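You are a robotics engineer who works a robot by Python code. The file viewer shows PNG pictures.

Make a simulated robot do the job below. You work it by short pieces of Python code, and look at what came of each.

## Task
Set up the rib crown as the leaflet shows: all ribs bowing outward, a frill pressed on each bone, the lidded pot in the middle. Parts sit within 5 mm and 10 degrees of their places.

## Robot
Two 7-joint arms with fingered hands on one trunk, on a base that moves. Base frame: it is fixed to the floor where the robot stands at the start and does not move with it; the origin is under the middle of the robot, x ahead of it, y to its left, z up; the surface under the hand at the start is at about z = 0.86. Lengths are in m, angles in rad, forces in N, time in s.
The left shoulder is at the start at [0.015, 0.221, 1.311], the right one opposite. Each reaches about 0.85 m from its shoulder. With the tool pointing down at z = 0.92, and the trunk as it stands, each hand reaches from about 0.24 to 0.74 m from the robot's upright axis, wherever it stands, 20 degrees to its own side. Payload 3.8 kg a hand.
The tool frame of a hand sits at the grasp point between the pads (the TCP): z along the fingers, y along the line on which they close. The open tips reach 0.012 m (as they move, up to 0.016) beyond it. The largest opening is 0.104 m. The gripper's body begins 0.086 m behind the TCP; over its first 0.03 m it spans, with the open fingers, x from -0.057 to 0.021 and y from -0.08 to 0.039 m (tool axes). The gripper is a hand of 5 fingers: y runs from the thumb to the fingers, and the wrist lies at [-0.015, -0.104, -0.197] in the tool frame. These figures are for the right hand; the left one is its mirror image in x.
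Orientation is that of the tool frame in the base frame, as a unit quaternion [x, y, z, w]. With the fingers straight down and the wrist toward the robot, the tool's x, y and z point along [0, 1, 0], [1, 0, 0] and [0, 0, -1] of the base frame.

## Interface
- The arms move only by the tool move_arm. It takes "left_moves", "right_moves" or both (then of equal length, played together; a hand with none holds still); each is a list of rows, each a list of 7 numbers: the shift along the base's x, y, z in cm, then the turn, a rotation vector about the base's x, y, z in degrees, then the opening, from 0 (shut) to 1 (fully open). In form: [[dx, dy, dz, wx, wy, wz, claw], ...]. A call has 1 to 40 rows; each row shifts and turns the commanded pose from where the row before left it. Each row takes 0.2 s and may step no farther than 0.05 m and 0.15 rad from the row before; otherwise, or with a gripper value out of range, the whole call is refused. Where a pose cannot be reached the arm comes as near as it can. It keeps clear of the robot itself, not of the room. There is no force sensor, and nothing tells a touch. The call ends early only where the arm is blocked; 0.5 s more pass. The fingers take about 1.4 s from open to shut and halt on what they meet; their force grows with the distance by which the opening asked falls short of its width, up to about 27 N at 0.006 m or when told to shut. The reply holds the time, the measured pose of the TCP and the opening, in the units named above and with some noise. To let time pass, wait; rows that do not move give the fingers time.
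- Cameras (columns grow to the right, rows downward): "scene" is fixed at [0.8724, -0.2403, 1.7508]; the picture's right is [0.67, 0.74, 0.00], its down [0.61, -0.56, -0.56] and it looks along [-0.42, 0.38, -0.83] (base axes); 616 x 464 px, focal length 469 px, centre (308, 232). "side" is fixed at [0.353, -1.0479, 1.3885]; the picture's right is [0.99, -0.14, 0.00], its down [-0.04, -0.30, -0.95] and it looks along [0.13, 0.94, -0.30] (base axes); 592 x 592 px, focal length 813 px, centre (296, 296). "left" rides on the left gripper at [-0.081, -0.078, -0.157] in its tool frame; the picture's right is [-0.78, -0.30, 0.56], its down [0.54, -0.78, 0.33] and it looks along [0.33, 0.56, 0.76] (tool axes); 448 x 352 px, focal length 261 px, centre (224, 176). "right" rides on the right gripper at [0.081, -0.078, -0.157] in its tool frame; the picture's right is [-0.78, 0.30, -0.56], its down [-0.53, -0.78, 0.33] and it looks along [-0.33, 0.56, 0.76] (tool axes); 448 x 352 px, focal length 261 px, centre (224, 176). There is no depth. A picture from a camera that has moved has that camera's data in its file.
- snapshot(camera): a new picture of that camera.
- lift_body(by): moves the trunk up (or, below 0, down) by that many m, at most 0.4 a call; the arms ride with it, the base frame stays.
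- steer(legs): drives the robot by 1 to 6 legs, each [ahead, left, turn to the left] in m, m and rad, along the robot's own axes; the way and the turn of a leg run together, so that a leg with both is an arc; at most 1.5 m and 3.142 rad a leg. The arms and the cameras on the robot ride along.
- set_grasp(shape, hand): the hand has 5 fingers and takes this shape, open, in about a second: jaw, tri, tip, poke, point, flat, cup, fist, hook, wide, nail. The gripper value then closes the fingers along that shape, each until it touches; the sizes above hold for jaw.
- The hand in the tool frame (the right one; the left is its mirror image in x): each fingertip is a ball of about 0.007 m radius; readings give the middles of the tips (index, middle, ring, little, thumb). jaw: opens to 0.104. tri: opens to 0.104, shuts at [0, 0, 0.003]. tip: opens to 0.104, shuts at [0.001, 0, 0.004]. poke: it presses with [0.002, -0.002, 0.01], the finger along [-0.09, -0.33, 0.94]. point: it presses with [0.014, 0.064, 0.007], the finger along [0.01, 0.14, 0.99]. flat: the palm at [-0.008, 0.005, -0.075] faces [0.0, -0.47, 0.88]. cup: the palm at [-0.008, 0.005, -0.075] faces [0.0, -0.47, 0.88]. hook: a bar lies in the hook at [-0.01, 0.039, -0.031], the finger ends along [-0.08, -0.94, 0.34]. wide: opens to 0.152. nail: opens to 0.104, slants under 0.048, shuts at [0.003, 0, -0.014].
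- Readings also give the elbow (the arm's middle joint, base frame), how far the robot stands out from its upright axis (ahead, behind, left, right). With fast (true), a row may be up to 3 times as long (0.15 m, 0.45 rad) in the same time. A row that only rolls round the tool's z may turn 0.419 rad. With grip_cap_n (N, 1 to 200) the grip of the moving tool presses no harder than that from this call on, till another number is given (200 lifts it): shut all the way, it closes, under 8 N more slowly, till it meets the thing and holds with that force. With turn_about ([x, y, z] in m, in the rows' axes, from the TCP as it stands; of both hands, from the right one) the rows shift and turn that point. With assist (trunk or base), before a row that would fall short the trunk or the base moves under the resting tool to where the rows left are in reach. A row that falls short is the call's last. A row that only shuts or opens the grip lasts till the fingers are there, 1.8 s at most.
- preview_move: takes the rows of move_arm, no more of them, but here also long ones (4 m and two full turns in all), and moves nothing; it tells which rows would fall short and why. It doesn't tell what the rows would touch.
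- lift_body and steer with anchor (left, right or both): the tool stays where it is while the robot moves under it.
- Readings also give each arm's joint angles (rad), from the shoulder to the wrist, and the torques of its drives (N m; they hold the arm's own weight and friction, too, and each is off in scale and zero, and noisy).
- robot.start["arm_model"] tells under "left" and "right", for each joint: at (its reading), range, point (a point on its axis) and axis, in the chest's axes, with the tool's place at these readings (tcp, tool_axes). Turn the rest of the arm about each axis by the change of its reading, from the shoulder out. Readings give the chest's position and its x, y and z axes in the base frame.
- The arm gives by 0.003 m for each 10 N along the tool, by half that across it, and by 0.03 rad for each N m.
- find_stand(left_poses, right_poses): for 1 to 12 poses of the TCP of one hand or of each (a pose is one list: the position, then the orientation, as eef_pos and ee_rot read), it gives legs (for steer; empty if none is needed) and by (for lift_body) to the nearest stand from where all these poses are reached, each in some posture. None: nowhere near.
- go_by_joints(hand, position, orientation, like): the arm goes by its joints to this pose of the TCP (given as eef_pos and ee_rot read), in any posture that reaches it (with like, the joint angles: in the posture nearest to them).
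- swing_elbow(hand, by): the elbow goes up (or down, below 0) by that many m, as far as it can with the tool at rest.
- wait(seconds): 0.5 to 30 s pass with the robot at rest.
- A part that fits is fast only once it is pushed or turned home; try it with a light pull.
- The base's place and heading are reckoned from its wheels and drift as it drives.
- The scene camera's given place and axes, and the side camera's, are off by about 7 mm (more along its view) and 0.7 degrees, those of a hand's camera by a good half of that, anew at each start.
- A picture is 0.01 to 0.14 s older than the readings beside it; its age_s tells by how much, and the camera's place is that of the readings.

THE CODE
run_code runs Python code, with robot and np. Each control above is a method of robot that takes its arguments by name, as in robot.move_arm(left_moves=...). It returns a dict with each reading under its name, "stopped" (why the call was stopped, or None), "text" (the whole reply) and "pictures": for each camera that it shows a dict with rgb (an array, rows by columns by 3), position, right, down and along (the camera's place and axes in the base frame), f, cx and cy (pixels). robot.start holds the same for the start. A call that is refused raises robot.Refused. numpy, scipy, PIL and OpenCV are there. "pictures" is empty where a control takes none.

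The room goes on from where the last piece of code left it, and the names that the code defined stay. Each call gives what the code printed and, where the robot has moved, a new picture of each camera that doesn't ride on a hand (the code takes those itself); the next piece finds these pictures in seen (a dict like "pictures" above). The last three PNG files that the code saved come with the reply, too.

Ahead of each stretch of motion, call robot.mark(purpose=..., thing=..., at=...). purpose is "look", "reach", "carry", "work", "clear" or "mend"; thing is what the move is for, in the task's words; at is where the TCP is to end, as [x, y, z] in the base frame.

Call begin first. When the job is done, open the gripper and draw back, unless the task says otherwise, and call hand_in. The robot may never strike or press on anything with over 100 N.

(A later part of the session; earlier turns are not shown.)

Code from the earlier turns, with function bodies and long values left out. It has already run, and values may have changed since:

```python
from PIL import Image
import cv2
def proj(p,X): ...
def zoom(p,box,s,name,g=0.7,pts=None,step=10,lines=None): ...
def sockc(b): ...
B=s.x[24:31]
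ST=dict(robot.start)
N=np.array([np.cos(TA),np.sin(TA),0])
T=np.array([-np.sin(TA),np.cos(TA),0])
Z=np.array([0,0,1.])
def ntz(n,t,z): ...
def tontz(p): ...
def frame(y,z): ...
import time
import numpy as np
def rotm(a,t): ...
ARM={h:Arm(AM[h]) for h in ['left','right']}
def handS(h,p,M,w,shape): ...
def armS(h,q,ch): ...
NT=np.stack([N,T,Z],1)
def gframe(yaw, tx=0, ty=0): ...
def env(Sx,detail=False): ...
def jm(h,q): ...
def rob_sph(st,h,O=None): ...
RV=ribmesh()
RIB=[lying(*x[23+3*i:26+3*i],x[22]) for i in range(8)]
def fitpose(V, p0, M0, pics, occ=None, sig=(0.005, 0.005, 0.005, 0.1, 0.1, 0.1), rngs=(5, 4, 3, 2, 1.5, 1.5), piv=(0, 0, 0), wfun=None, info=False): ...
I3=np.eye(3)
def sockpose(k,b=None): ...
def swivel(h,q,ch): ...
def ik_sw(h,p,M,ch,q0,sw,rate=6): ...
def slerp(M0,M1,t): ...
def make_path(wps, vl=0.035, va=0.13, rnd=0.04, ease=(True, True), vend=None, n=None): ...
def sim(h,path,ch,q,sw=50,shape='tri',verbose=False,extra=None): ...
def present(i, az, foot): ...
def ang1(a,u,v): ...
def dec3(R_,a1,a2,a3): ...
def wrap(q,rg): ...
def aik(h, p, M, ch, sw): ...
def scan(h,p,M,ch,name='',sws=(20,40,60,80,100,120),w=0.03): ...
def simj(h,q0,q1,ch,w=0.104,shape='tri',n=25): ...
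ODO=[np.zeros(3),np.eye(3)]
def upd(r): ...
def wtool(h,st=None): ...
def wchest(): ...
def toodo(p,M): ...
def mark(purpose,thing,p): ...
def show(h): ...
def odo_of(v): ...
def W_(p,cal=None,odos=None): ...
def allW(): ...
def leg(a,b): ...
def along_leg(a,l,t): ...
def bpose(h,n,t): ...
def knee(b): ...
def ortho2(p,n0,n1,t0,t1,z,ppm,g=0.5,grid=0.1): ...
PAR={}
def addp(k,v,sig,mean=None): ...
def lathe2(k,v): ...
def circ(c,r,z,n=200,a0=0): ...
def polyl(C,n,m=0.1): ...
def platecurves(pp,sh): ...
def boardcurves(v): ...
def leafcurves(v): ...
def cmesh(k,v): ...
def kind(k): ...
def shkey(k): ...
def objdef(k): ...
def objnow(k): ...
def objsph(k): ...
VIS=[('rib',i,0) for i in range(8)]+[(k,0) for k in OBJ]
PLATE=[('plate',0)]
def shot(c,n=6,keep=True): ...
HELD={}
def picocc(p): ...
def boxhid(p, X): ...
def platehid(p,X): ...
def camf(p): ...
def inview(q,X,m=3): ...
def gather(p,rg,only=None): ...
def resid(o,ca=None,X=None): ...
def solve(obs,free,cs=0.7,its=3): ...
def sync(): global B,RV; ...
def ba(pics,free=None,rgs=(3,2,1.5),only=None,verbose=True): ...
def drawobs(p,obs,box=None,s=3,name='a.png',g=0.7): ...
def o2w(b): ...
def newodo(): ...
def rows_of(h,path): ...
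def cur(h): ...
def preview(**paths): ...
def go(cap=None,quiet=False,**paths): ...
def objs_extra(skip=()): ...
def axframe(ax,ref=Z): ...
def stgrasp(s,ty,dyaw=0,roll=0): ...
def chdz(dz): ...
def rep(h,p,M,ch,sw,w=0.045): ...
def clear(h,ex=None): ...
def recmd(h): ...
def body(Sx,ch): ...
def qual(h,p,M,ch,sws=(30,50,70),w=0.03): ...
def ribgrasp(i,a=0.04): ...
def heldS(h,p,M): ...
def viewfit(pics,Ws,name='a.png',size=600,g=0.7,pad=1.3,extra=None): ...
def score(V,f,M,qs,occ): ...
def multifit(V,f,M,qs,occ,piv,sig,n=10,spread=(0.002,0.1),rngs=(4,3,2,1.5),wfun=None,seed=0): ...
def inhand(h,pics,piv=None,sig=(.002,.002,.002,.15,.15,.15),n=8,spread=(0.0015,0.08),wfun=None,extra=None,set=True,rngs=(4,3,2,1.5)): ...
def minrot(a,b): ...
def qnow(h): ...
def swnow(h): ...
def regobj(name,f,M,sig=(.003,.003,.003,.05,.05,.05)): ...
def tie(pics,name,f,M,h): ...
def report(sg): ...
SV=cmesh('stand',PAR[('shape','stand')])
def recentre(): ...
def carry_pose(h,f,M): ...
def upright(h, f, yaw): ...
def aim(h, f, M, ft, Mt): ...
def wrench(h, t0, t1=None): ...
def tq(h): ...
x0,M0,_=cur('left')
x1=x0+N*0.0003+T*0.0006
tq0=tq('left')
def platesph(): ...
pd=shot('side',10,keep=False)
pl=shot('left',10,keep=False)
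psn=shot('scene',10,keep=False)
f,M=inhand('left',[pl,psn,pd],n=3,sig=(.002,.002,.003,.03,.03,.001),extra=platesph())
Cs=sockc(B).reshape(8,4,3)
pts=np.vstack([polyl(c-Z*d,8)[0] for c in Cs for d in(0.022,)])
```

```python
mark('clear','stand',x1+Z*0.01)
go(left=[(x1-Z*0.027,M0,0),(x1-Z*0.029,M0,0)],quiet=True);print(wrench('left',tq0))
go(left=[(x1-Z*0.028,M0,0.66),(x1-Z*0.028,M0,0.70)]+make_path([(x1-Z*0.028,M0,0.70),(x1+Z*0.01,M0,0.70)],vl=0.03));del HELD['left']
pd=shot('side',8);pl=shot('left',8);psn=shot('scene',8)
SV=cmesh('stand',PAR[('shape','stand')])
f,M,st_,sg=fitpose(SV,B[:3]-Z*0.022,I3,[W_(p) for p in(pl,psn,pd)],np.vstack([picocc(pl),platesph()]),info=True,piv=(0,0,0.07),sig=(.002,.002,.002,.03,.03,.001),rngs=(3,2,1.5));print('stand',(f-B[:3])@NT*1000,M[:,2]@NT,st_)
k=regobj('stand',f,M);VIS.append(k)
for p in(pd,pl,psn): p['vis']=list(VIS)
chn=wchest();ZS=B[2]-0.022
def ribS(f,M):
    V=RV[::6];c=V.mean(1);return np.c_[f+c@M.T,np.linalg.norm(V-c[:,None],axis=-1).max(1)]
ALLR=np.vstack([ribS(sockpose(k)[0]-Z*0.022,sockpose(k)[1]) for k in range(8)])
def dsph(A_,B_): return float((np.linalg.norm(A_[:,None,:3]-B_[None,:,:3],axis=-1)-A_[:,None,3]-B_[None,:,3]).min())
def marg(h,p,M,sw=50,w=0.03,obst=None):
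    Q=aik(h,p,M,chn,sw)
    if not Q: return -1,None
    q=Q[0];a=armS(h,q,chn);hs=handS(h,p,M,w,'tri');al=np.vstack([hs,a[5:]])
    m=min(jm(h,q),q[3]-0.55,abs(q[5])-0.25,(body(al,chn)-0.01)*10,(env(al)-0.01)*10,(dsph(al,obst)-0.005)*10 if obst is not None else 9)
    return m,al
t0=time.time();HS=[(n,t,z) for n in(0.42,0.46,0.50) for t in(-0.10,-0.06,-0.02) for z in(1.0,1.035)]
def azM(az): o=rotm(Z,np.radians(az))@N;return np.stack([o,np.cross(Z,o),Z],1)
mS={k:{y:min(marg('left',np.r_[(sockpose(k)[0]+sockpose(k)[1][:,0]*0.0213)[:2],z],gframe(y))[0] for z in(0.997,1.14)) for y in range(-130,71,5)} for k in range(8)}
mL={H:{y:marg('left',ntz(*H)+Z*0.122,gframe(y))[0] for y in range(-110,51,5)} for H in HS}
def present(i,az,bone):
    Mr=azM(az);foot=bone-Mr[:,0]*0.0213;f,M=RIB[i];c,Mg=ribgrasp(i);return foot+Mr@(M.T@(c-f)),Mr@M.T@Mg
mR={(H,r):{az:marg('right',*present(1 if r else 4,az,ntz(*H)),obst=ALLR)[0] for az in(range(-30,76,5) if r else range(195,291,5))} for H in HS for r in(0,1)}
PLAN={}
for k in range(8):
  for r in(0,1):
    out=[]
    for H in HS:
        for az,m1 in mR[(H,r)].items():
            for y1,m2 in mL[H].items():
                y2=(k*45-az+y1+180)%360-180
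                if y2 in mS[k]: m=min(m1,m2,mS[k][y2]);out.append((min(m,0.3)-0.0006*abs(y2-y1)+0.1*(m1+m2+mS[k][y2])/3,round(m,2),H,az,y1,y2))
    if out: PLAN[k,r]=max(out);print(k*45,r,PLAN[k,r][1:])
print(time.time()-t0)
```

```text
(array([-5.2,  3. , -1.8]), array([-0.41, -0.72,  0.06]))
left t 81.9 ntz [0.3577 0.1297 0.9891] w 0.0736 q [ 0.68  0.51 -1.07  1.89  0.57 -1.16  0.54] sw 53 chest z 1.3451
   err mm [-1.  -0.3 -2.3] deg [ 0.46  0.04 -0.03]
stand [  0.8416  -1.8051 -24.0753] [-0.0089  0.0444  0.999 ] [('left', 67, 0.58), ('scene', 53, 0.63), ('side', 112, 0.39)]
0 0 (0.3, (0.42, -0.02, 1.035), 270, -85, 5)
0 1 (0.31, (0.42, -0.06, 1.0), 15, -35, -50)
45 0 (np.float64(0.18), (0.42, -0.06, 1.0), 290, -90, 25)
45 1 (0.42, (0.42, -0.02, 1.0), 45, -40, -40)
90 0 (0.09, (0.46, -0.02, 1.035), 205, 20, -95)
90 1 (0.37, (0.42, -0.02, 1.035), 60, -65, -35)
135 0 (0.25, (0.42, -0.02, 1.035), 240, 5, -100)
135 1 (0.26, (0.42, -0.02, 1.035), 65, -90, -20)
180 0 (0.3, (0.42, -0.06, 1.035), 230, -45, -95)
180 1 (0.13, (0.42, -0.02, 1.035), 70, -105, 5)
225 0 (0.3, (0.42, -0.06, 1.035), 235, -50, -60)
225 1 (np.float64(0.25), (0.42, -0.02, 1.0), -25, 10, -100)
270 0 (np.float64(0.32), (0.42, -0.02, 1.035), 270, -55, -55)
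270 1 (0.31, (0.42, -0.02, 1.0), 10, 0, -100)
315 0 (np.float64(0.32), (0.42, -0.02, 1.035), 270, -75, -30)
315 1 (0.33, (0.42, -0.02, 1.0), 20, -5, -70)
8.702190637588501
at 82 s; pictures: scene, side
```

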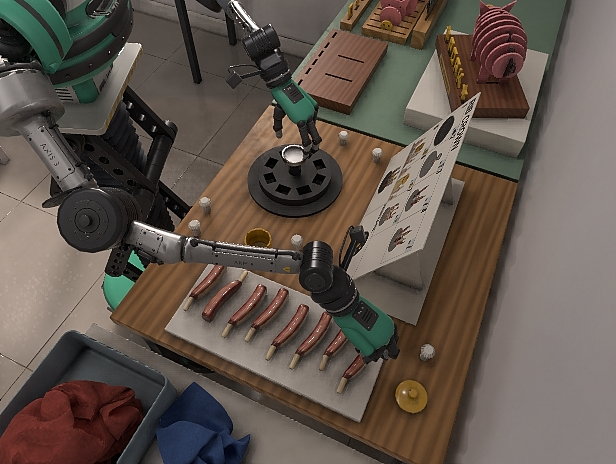

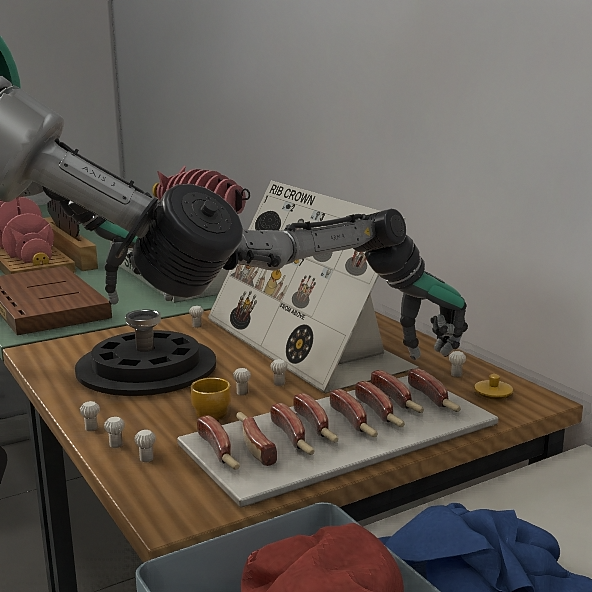

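```python
viewfit([pl,psn,pd],[B[:3]-Z*0.022+SV],'a.png',size=500,pad=1.3,g=0.6)
def platefit(pics):
    obs,sg=ba(pics,free=[PLATE[0]],only=['plate'],rgs=(3,2,1.5),verbose=False);return PAR[PLATE[0]]
old=PAR[PLATE[0]].copy();new=platefit([pl,psn,pd]).copy();print('plate shift mm',np.round((new-old)*1000,2));PAR[PLATE[0]]=old;sync()
def pick_paths(i,H,az):
    c,Mg=ribgrasp(i);pp,Mp=present(i,az,ntz(*H))
    up=c+Z*0.06;mid=(up+pp)/2+Z*0.03-T*0.02
    return make_path([(c,Mg,0),(up,Mg,0),(up*0.75+pp*0.25+Z*0.04-T*0.01,slerp(Mg,Mp,0.15),0),(pp,Mp,0)],vl=0.04,va=0.135)
for i,k in((7,5),(6,1)):
    _,_,H,az,y1,y2=PLAN[k,0];pth=pick_paths(i,H,az);q0=ARM['right'].ik(pth[0][0],pth[0][1],chn,qnow('right'))[0]
    for sw in(None,50):
        qs,w=sim('right',pth,chn,q0,sw,extra=objs_extra([('rib',i,0)]));print(len(pth),w,np.round(qs[-1],2),round(swivel('right',qs[-1],chn)))
    print(preview(right=pth))
```

```text
plate shift mm [-0.58  0.15 -2.96]
18 {'table': (0.035, 0), 'parts': (0.027, 0), 'jm': (0.377, 17), '-err': (-0.0, 17), '-dq': (-0.237, 3)} [ 0.54  0.79 -1.4   2.07 -0.98 -1.63  0.26] 62
18 {'table': (0.035, 0), 'parts': (0.027, 0), 'jm': (0.441, 16), '-err': (-0.0, 17), '-dq': (-0.238, 3)} [ 0.29  0.73 -1.14  2.07 -1.1  -1.48  0.18] 50
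{'every row is in reach': ''}
21 {'table': (0.035, 0), 'parts': (0.019, 0), 'jm': (0.392, 11), '-err': (-0.0, 20), '-dq': (-0.2, 3)} [-0.08  1.24 -0.81  2.04 -2.06 -0.65  1.4 ] 95
21 {'table': (0.035, 0), 'parts': (0.019, 0), 'jm': (0.392, 11), '-err': (-0.0, 20), '-dq': (-0.333, 14)} [-0.55  0.59 -0.04  2.04 -0.48  0.43 -0.52] 50
{'every row is in reach': ''}
at 82 s; pictures: scene, side, a.png
```

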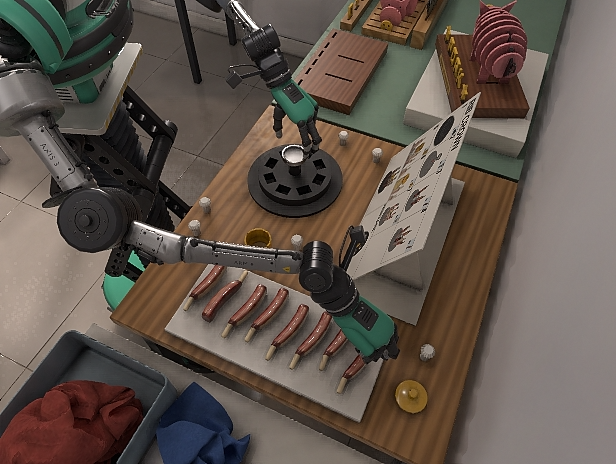

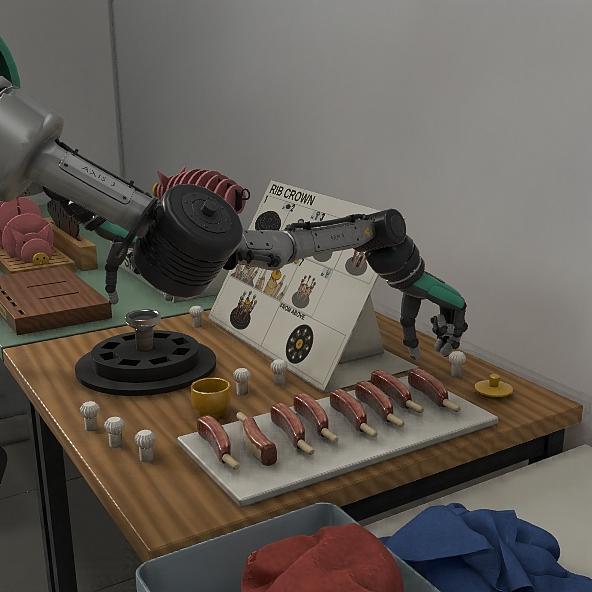

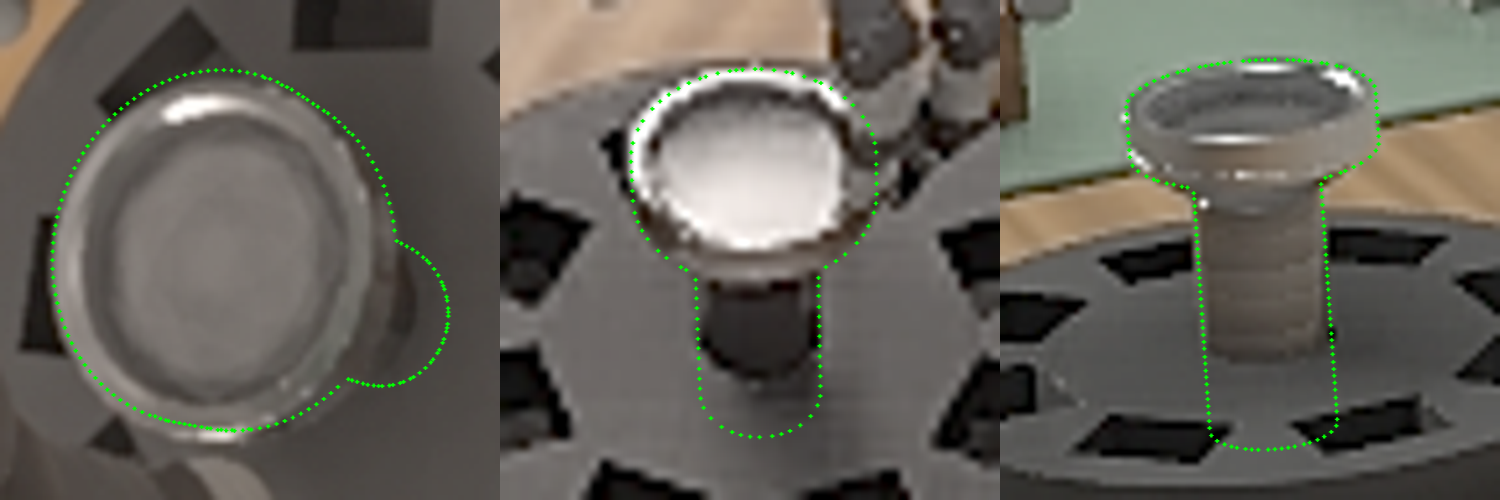

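```python
def ribgrasp(i,a=0.043):
    f,M=RIB[i];sg=1 if i==1 else -1
    c=f+M@[0.002,0,a];nrm=M@[np.cos(0.15),0,-np.sin(0.15)]
    return c+Z*0.004,frame(sg*nrm,-Z)
for k in range(8):
    r=1 if k==2 else 0;_,m,H,az,y1,y2=PLAN[k,r];a_=marg('right',*present(1 if r else 4,az,ntz(*H)))[1];b_=marg('left',ntz(*H)+Z*0.122,gframe(y1))[1];print(k,'hands apart %.3f'%dsph(a_,b_),end='; ')
print()
def pick_rib(i,op=0.30,dn=0.0):
    c,Mg=ribgrasp(i);c=c+N*dn;recmd('right')
    hs=handS('right',c,Mg,op*0.104,'tri');print('to neighbours %.4f'%objs_extra([('rib',i,0)])(hs,0)['parts'])
    mark('reach','rib',c)
    go(right=make_path([cur('right'),(c+Z*0.022,Mg,op),(c,Mg,op)],vl=0.025,rnd=0.008)+[(c,Mg,0)][:0])
    x,Mt=wtool('right');f,M=RIB[i]
    go(right=[(c,Mg,0)],cap=200,quiet=True);print('width',ST['right_grip_width'],ST['right_fingertips'])
    HELD['right']=('rib',Mt.T@(f-x),Mt.T@M);VIS.remove(('rib',i,0))
    return c,Mg
c,Mg=pick_rib(7)
pr=shot('right',6,keep=False);f,M=inhand('right',[pr],n=2,sig=(.002,.002,.0005,.03,.03,.05));viewfit([pr],[f+RV@M.T],size=800)
```

```text
0 hands apart 0.037; 1 hands apart 0.042; 2 hands apart 0.056; 3 hands apart 0.039; 4 hands apart 0.031; 5 hands apart 0.030; 6 hands apart 0.030; 7 hands apart 0.034; 
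to neighbours 0.0100
right t 83.2 ntz [ 0.6787 -0.2256  0.8934] w 0.0319 q [ 0.72  0.63 -0.58  0.8   0.51 -0.79  0.56] sw 54 chest z 1.3451
   err mm [1.4 0.5 1.3] deg [-0.16  0.04  0.08]
width 0.0155 [[0.0083, 0.0138, 0.0043], [-0.0097, 0.0151, 0.0038], [-0.0253, -0.0074, -0.0633], [-0.0365, -0.0072, -0.0679], [0.0003, -0.0156, 0.0017]]
in right origin [42.7 -8.9  3.7] axis [-0.986  0.164  0.029] [('right', 147, 0.34)] [0.3 0.1 0.5] [0.5 0.9 0.2] [0.51, 0.33]
at 85 s; pictures: scene, side, a.png
```

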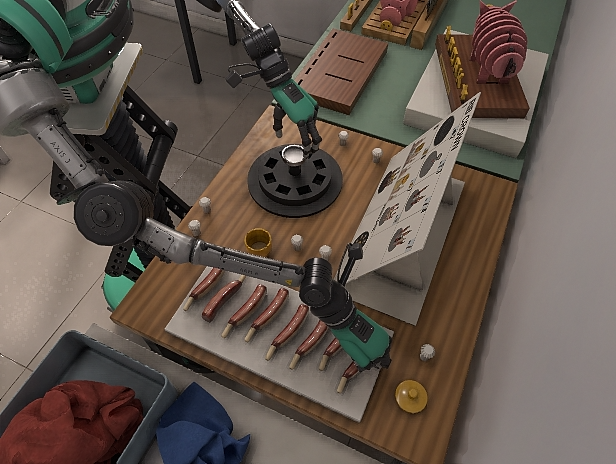

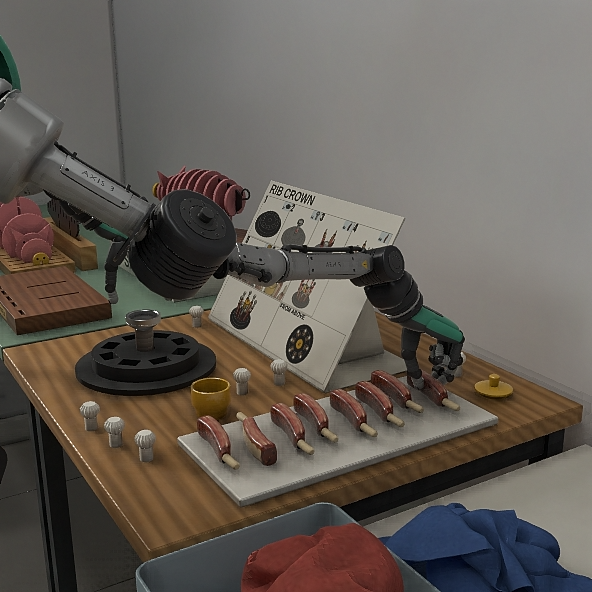

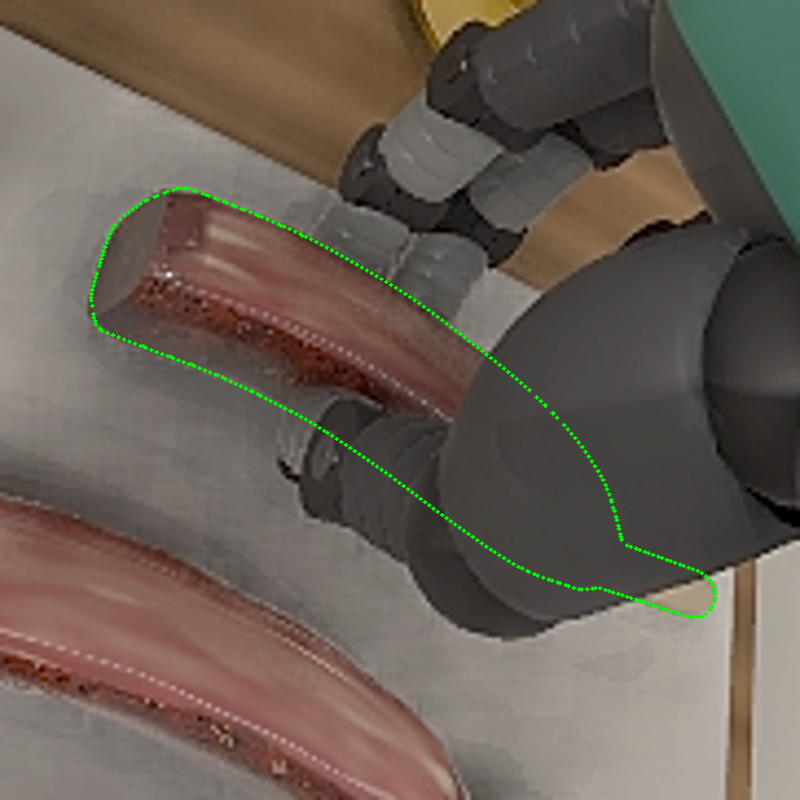

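```python
def pad(a,b,late=None):
    n=max(len(a),len(b));return a+[a[-1]]*(n-len(a)),b+[b[-1]]*(n-len(b))
def check(paths,skip=(),verbose=True):
    ok=True;ch=wchest();Ss={}
    for h,pth in paths.items():
        ex=objs_extra(skip)
        for sw in(None,swnow(h)):
            qs,w=sim(h,pth,ch,qnow(h),sw,extra=ex)
            if sw is None:
                Ss[h]=[np.vstack([handS(h,p,M,o*.104 if o>0 else 0.02,'tri'),armS(h,q,ch)]+([heldS(h,p,M)] if h in HELD else[])) for(p,M,o),q in zip(pth,qs)];qe=qs[-1]
                if verbose: print(h,len(pth),{k:v for k,v in w.items() if k[0]!='-' or v[0]<(-0.001 if k=='-err' else -0.3)},np.round(qe,2),round(swivel(h,qe,ch)))
            bad={k:v for k,v in w.items() if k not in('jm','-err','-dq') and v[0]<0.004 and v[1]>1}
            if bad: print('  !!',h,sw,bad);ok=False
        if h in HELD:
            d=[min(env(heldS(h,p,M)),*ex(heldS(h,p,M),0).values()) for p,M,o in pth]
            if verbose: print('  held clear',np.round(d,3)[::2])
            if min(d[3:-2]+[1])<0.002: print('  !! held');ok=False
    for h in ARM:
        if h not in Ss: Ss[h]=[rob_sph(ST,h,ODO)]
    a,b=pad(Ss['left'],Ss['right']);d=[dsph(u,v) for u,v in zip(a,b)]
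    if verbose: print('  hands apart min %.3f at %d'%(min(d),np.argmin(d)))
    if min(d[2:]+[1])<0.006: print('  !! hands',np.round(d,3));ok=False
    pp=dict(paths)
    if len(pp)==2: pp['left'],pp['right']=pad(pp['left'],pp['right'])
    pv=preview(**{h:p[:40] for h,p in pp.items()})
    if 'every row is in reach' not in pv: print('  !!',pv);ok=False
    return ok
BONE=np.array([0.0213,0,0.1304])
def to_handover(H,az,y1,op=0.26,force=False):
    Mr=azM(az);pp,Mp=carry_pose('right',ntz(*H)-Mr[:,0]*0.0213,Mr);c,Mg,_=cur('right');up=c+Z*0.05
    pR=make_path([(c,Mg,0),(up,Mg,0),(up*0.75+pp*0.25+Z*0.04-T*0.01,slerp(Mg,Mp,0.15),0),(pp,Mp,0)],vl=0.04,va=0.135,rnd=0.03)
    xl,Ml,ol=cur('left');top=ntz(*H)+Z*(0.1304+0.035);ML=gframe(y1)
    mid=np.r_[(xl*0.6+top*0.4)[:2],top[2]+0.0]+T*0.02
    pL=make_path([(xl,Ml,ol),(np.r_[xl[:2],max(xl[2]+0.04,1.08)],slerp(Ml,ML,0.15),op),(mid,slerp(Ml,ML,0.7),op),(top,ML,op)],vl=0.04,va=0.135)
    if len(pL)<len(pR): pL=make_path([(xl,Ml,ol),(np.r_[xl[:2],max(xl[2]+0.04,1.08)],slerp(Ml,ML,0.15),op),(mid,slerp(Ml,ML,0.7),op),(top,ML,op)],vl=0.04,va=0.135,n=len(pR))
    if check({'right':pR,'left':pL}) or force:
        mark('carry','rib',pp);go(right=pR,left=pL);return True
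    return False
def four(keep=False,n=6): return [shot(c,n,keep) for c in('right','left','scene','side')]
if to_handover((0.42,-0.02,1.035),240,5):
    pics=four();f,M=inhand('right',pics,n=4);viewfit(pics,[f+RV@M.T],size=600);print('bone tip',tontz(f+M@BONE),M[:,2]@NT)
```

```text
right 19 {'table': (0.035, 0), 'parts': (0.027, 0), 'jm': (0.476, 14)} [ 0.54  0.74 -1.41  2.04 -1.06 -1.51  0.28] 60
  held clear [0.022 0.046 0.02  0.04  0.069 0.094 0.101 0.108 0.12  0.126]
left 19 {'parts': (0.023, 0), 'jm': (0.234, 13)} [ 1.2  -0.15 -1.08  1.53  0.51 -1.76  1.  ] 53
  hands apart min 0.026 at 17
right t 89.3 ntz [0.4285 0.0032 1.0803] w 0.0155 q [ 0.54  0.74 -1.42  2.03 -1.06 -1.5   0.28] sw 60 chest z 1.3489
   err mm [1.4 0.9 1.8] deg [-0.14  0.17  0.09]
left t 89.3 ntz [ 0.4211 -0.02    1.2002] w 0.0271 q [ 1.4  -0.08 -1.27  1.52  0.75 -1.64  1.15] sw 70 chest z 1.3489
   err mm [ 1.1 -0.  -0.2] deg [ 0.41  0.02 -0.2 ]
in right origin [41.5 -5.7  3.8] axis [-0.986  0.164  0.01 ] [('right', 121, 0.4), ('left', 63, 0.59), ('scene', 88, 0.42), ('side', 61, 0.23)] [0.2 0.1 0.2] [0.2 0.2 0.7] [0.57, 0.36, 0.35, 0.35]
bone tip [ 0.4209 -0.0151  1.169 ] [-0.0134  0.0112  0.9998]
at 89 s; pictures: scene, side, a.png
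```

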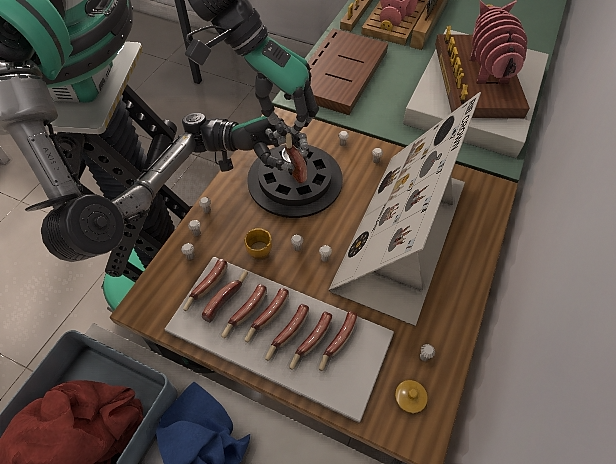

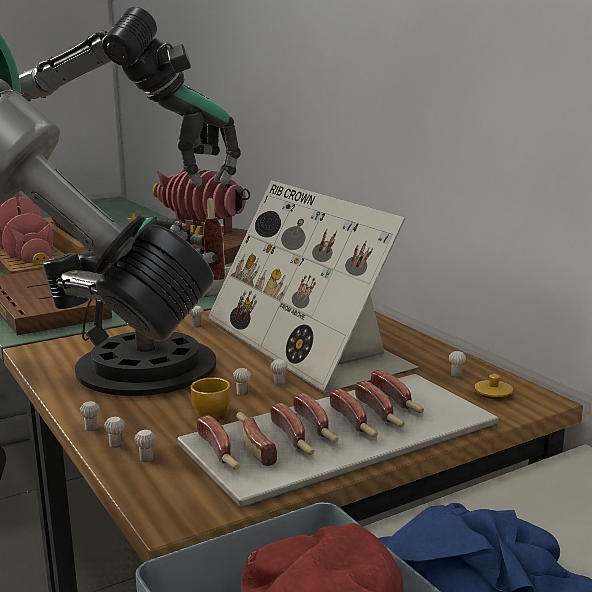

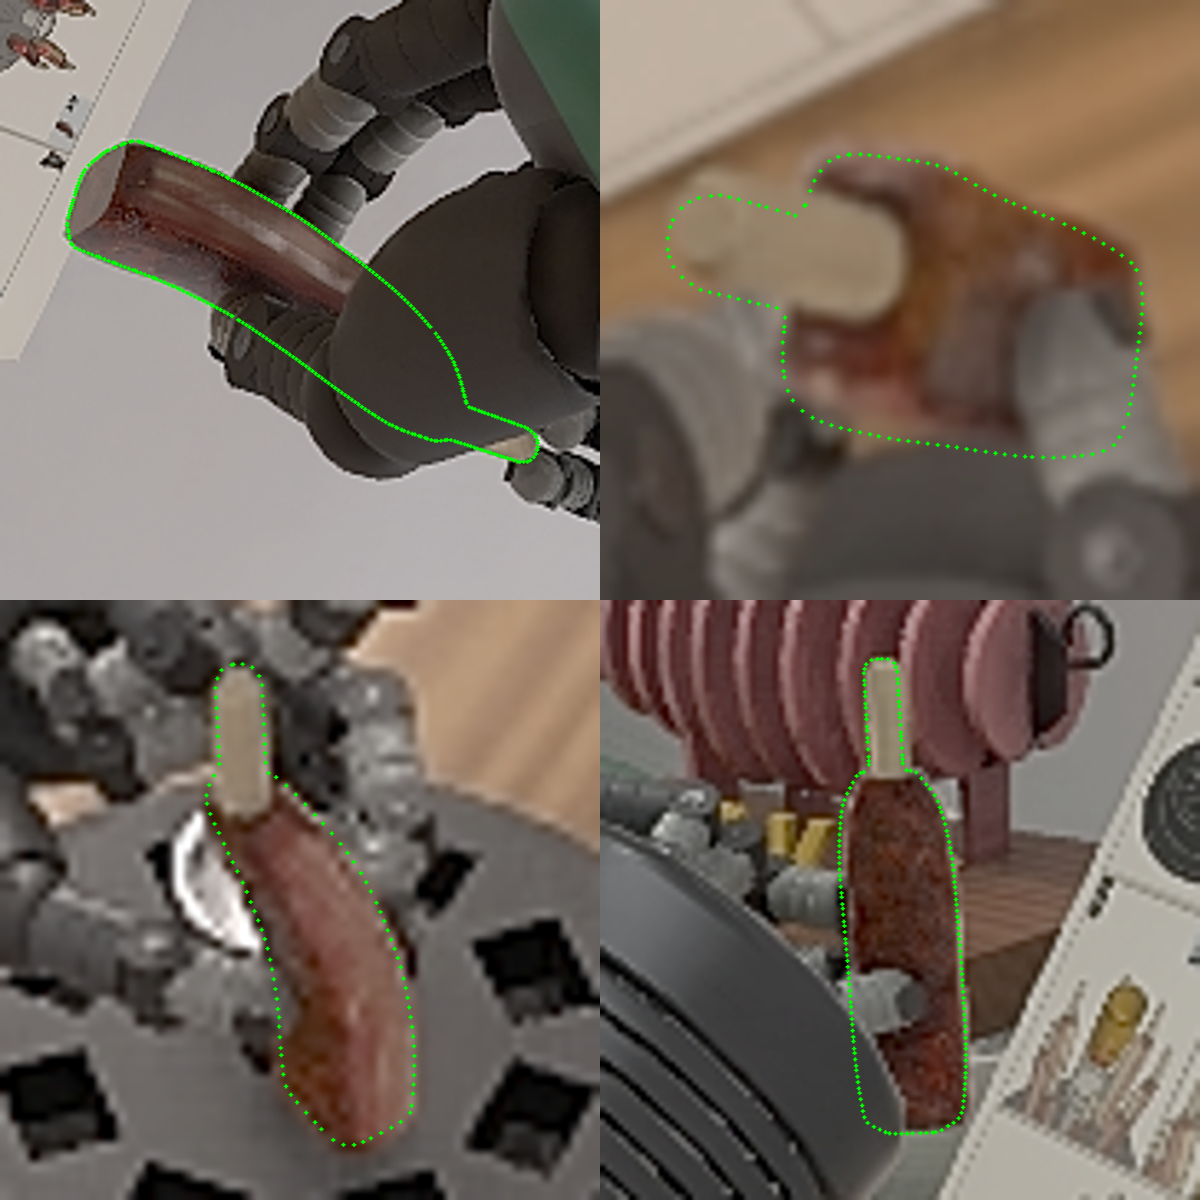

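```python
import inspect
pics=four(False,6)
f,M=inhand('right',pics,piv=BONE)
print('bone tip',tontz(f+M@BONE),'axis',M[:,2]@NT)
show('left');show('right')
viewfit(pics,[f+RV@M.T],'a.png',size=500)
Image.fromarray(np.clip(pics[2]['rgb'],0,255).astype(np.uint8)).resize((1232,928),Image.LANCZOS).save('b.png')
print(ST['left_fingertips'])
```

```text
in right origin [41.5 -5.7  3.8] axis [-0.986  0.165  0.01 ] [('right', 121, 0.4), ('left', 66, 0.59), ('scene', 86, 0.41), ('side', 62, 0.25)] [0.2 0.3 0.1] [0.2 0.2 0.8] [0.57, 0.57, 0.51, 0.51, 0.38]
bone tip [ 0.4209 -0.015   1.169 ] axis [-0.013   0.0117  0.9998]
left t 89.3 ntz [ 0.4211 -0.02    1.2002] w 0.0271 q [ 1.4  -0.08 -1.27  1.52  0.75 -1.64  1.15] sw 70 chest z 1.3489
right t 89.3 ntz [0.4285 0.0032 1.0803] w 0.0155 q [ 0.54  0.74 -1.42  2.03 -1.06 -1.5   0.28] sw 60 chest z 1.3489
[[-0.0087, 0.0207, 0.0042], [0.0085, 0.0207, 0.004], [0.0252, -0.0065, -0.0551], [0.0364, -0.0078, -0.0616], [-0.0001, -0.021, 0.0029]]
at 89 s; pictures: a.png, b.png
```

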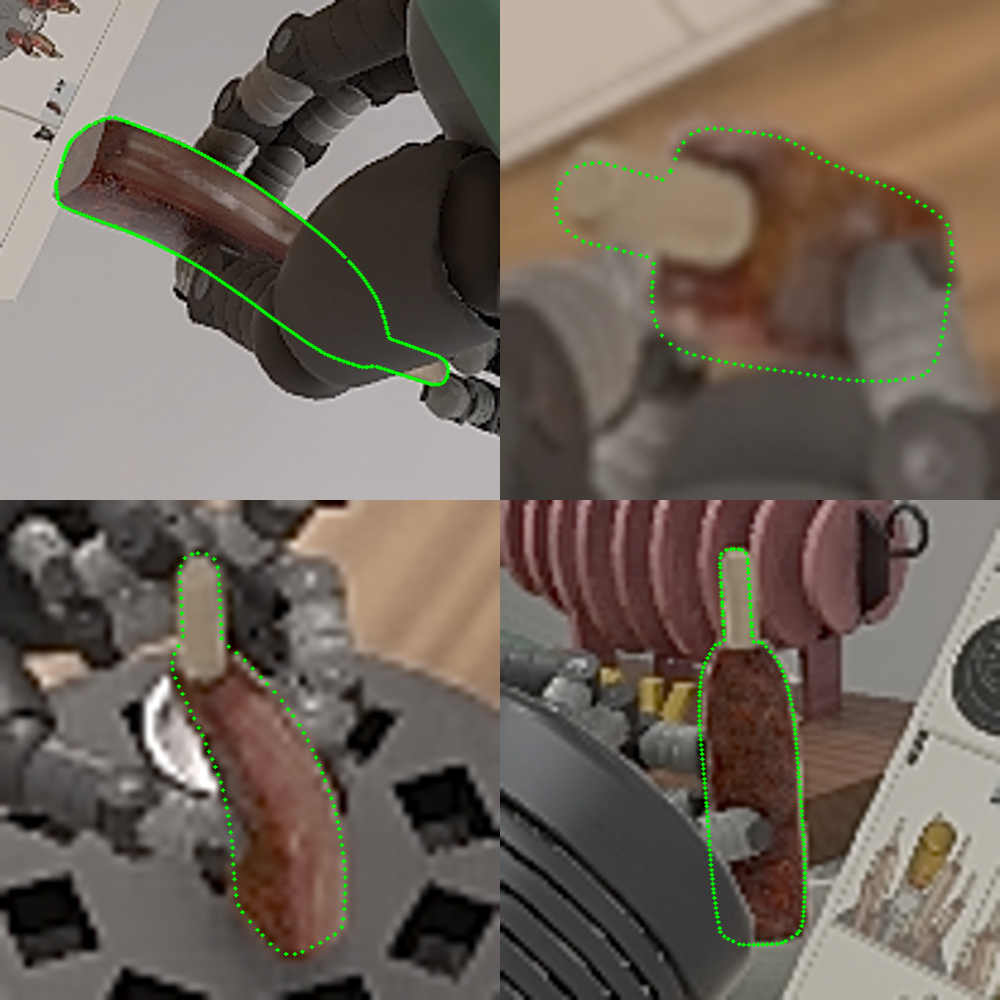

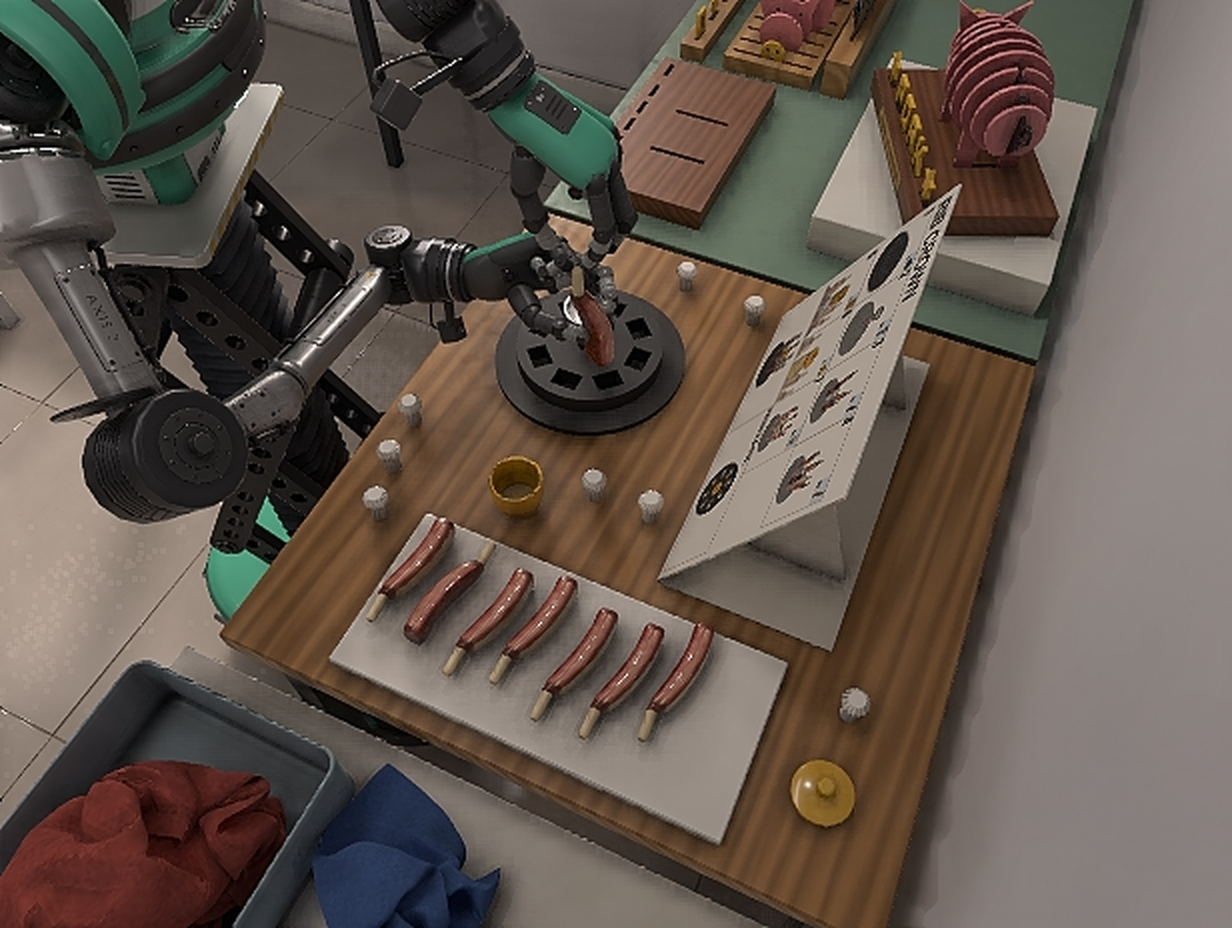

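```python
def take_bone(f,M,y1,dep=0.014,op=0.26):
    ML=gframe(y1);b=f+M@(BONE-[0,0,dep]);c=b+Z*0.004-ML[:,1]*0.0015;recmd('left')
    p=make_path([cur('left'),(c+Z*0.018,ML,op),(c,ML,op)],vl=0.025,rnd=0.008)
    mark('reach','rib',c);go(left=p)
    return c,ML
c,ML=take_bone(f,M,5)
pics=four(False,6)
f,M=inhand('right',pics,piv=BONE)
x,Mt=wtool('left');print('bone in left tool',np.round(Mt.T@(f+M@(BONE-[0,0,.014])-x)*1000,1))
viewfit(pics,[f+RV@M.T],'a.png',size=500)
```

```text
left t 90.7 ntz [ 0.4189 -0.0169  1.1595] w 0.0271 q [ 1.45 -0.02 -1.42  1.56  0.82 -1.52  1.27] sw 79 chest z 1.3441
   err mm [-0.7 -1.6  0.5] deg [-0.12 -0.23  0.47]
in right origin [42.4 -5.7  4.4] axis [-0.987  0.16   0.012] [('right', 127, 0.39), ('left', 84, 0.35), ('scene', 79, 0.32), ('side', 73, 0.49)] [0.2 0.3 0.1] [0.2 0.2 0.7] [0.6, 0.49, 0.46, 0.36, 0.35]
bone in left tool [0.2 3.  5. ]
at 91 s; pictures: scene, side, a.png
```

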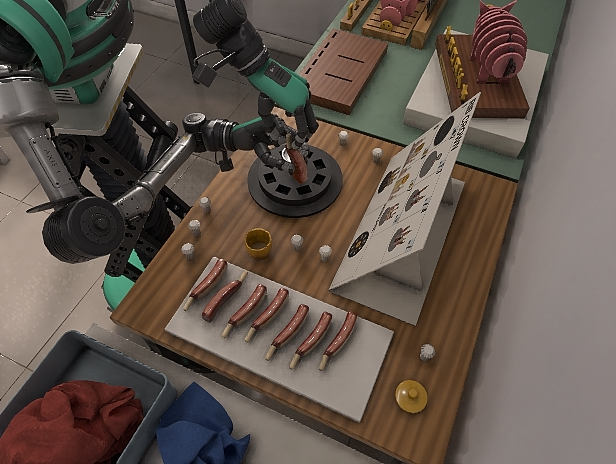

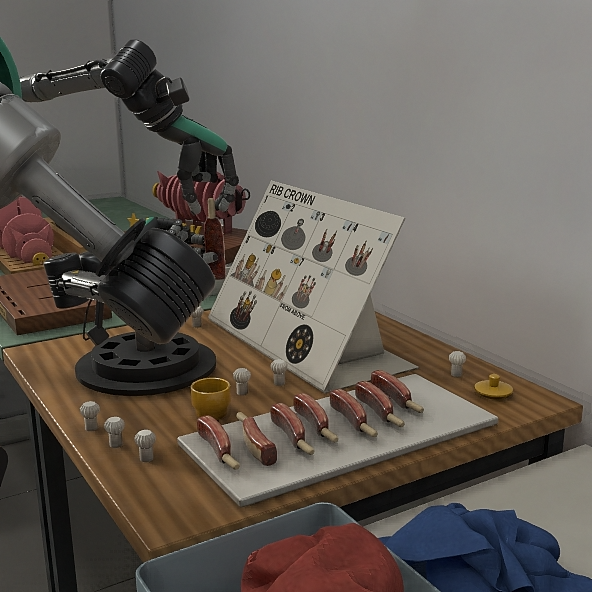

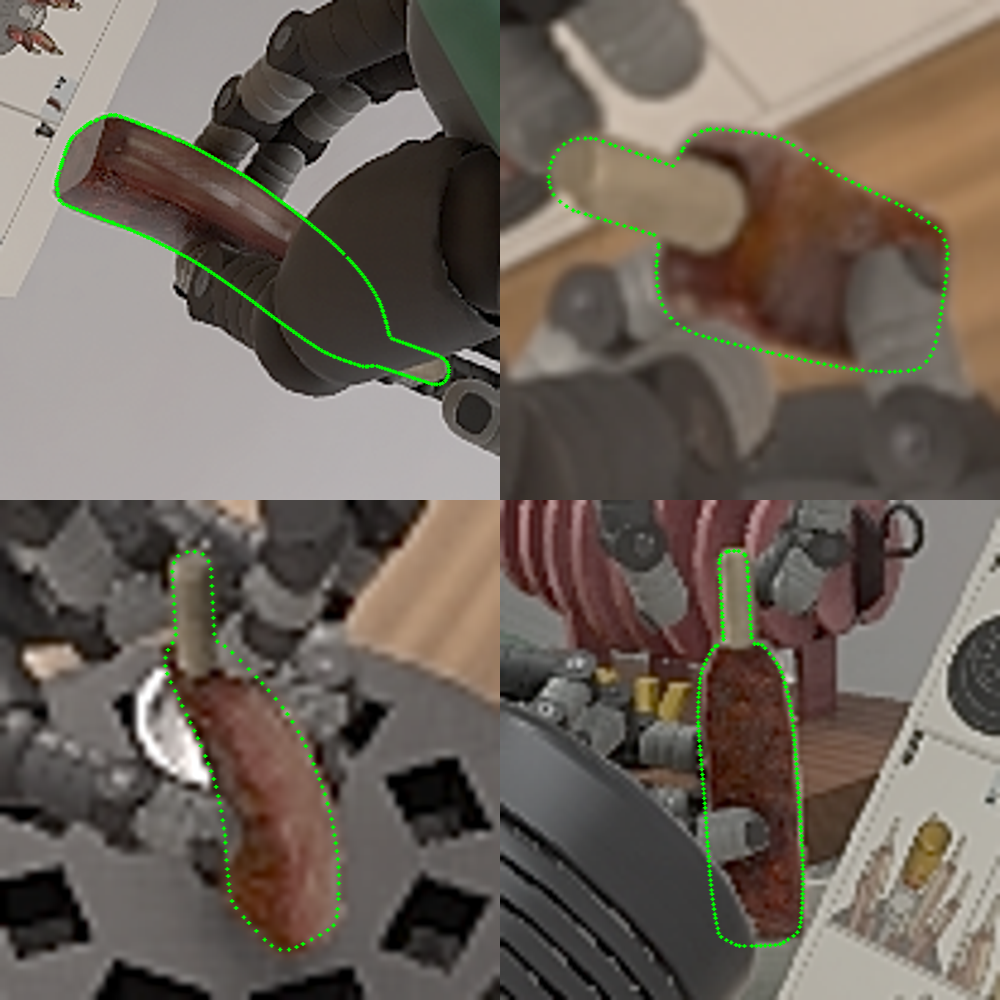

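```python
pc,Mc,_=cur('left')
go(left=[(pc,Mc,0)],cap=200)
print(ST['left_fingertips'])
pics=four(False,6)
f,M=inhand('right',pics,piv=BONE)
x,Mt=wtool('left');print('bone in left tool',np.round(Mt.T@(f+M@(BONE-[0,0,.014])-x)*1000,1),M[:,2]@NT)
viewfit(pics,[f+RV@M.T],'a.png',size=500)
```

```text
left t 92.6 ntz [ 0.4186 -0.0169  1.1592] w 0.0013 q [ 1.45 -0.02 -1.42  1.56  0.82 -1.52  1.27] sw 79 chest z 1.3441
   err mm [-1.  -1.7  0.2] deg [-0.02 -0.16  0.31]
[[-0.008, -0.0007, 0.0015], [0.0101, -0.0038, -0.0026], [0.0249, -0.0065, -0.0607], [0.0359, -0.0085, -0.0659], [0.0004, 0.0084, -0.0046]]
in right origin [ 41.2 -10.7   0.6] axis [-0.955  0.275  0.108] [('right', 118, 0.3), ('left', 56, 0.52), ('scene', 65, 0.23), ('side', 53, 0.26)] [0.4 0.5 0.2] [0.3 0.3 0.7] [0.64, 0.44, 0.43, 0.31, 0.29]
bone in left tool [ 4.  14.5  2.9] [0.1256 0.0696 0.9896]
at 93 s; pictures: scene, side, a.png
```

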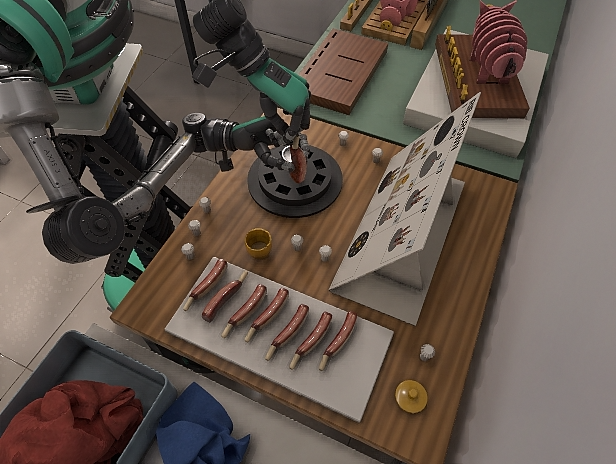

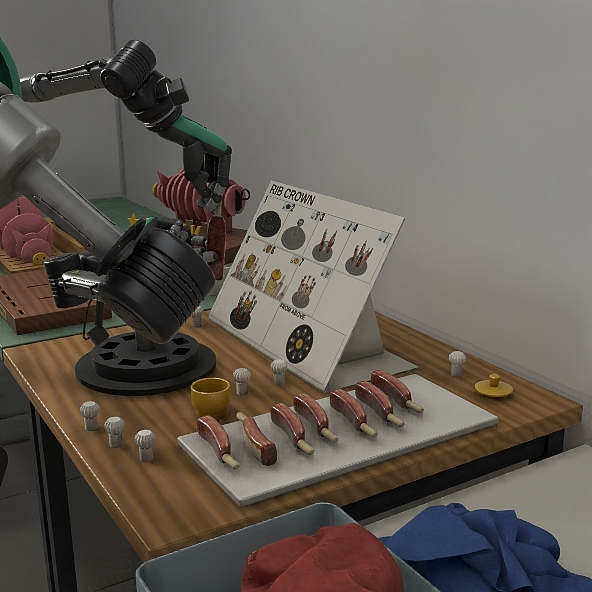

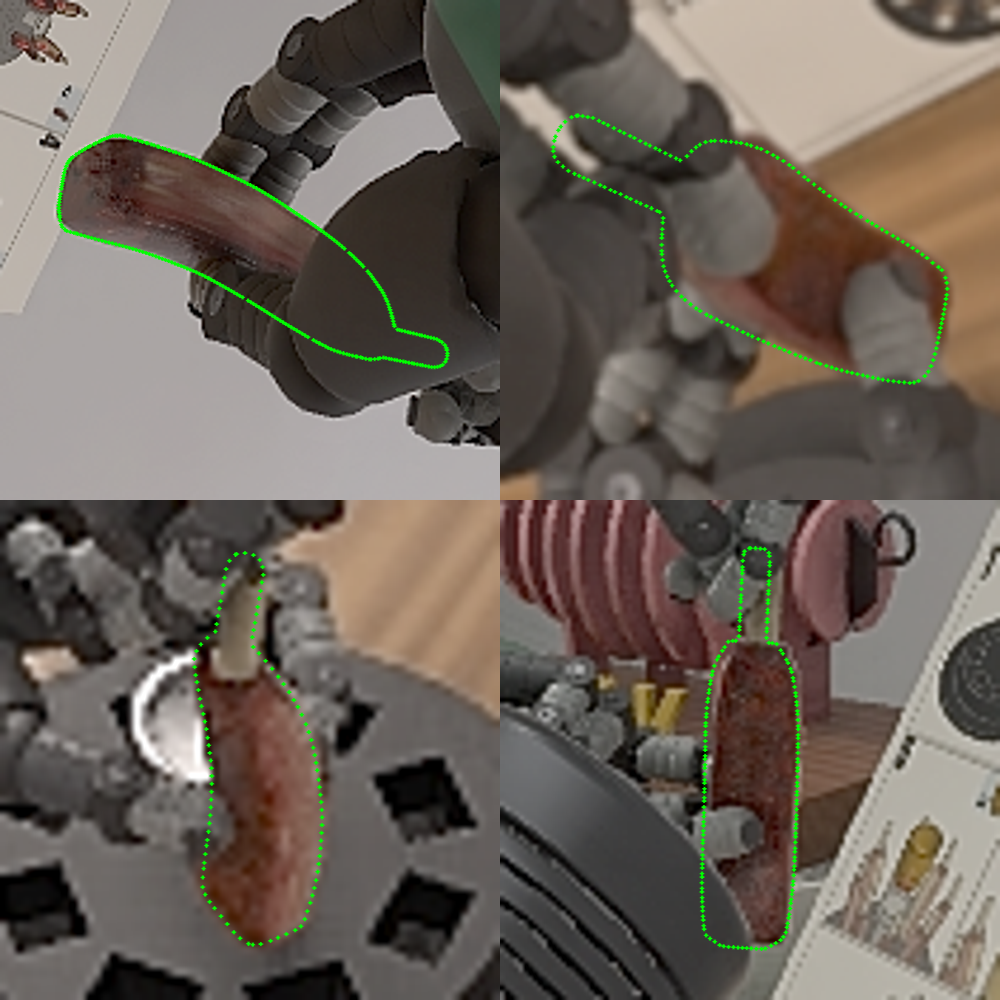

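```python
ims=[]
x,Mt=wtool('left')
tips=x+np.array(ST['left_fingertips'])[[0,1,4]]@Mt.T
for p,r in zip(pics,(70,70,25,35)):
    q=W_(p);c=proj(q,(x+Mt@[0,0.008,-0.005])[None])[0];box=(int(c[0])-r,int(c[1])-r,int(c[0])+r,int(c[1])+r)
    ims.append(cv2.resize(zoom(q,box,600/(2*r),None,0.6,pts=np.vstack([tips,f+M@BONE]),step=0),(600,600)))
Image.fromarray(np.vstack([np.hstack(ims[:2]),np.hstack(ims[2:])])).save('a.png')
print(ST['right_fingertips'],ST['right_grip_width'])
```

```text
[[0.009, 0.0128, 0.0036], [-0.0065, 0.015, 0.004], [-0.0251, -0.0039, -0.0663], [-0.0369, -0.0055, -0.071], [-0.0011, -0.0159, 0.0021]] 0.0143
@lru_cache(None)
at 93 s; pictures: a.png
```

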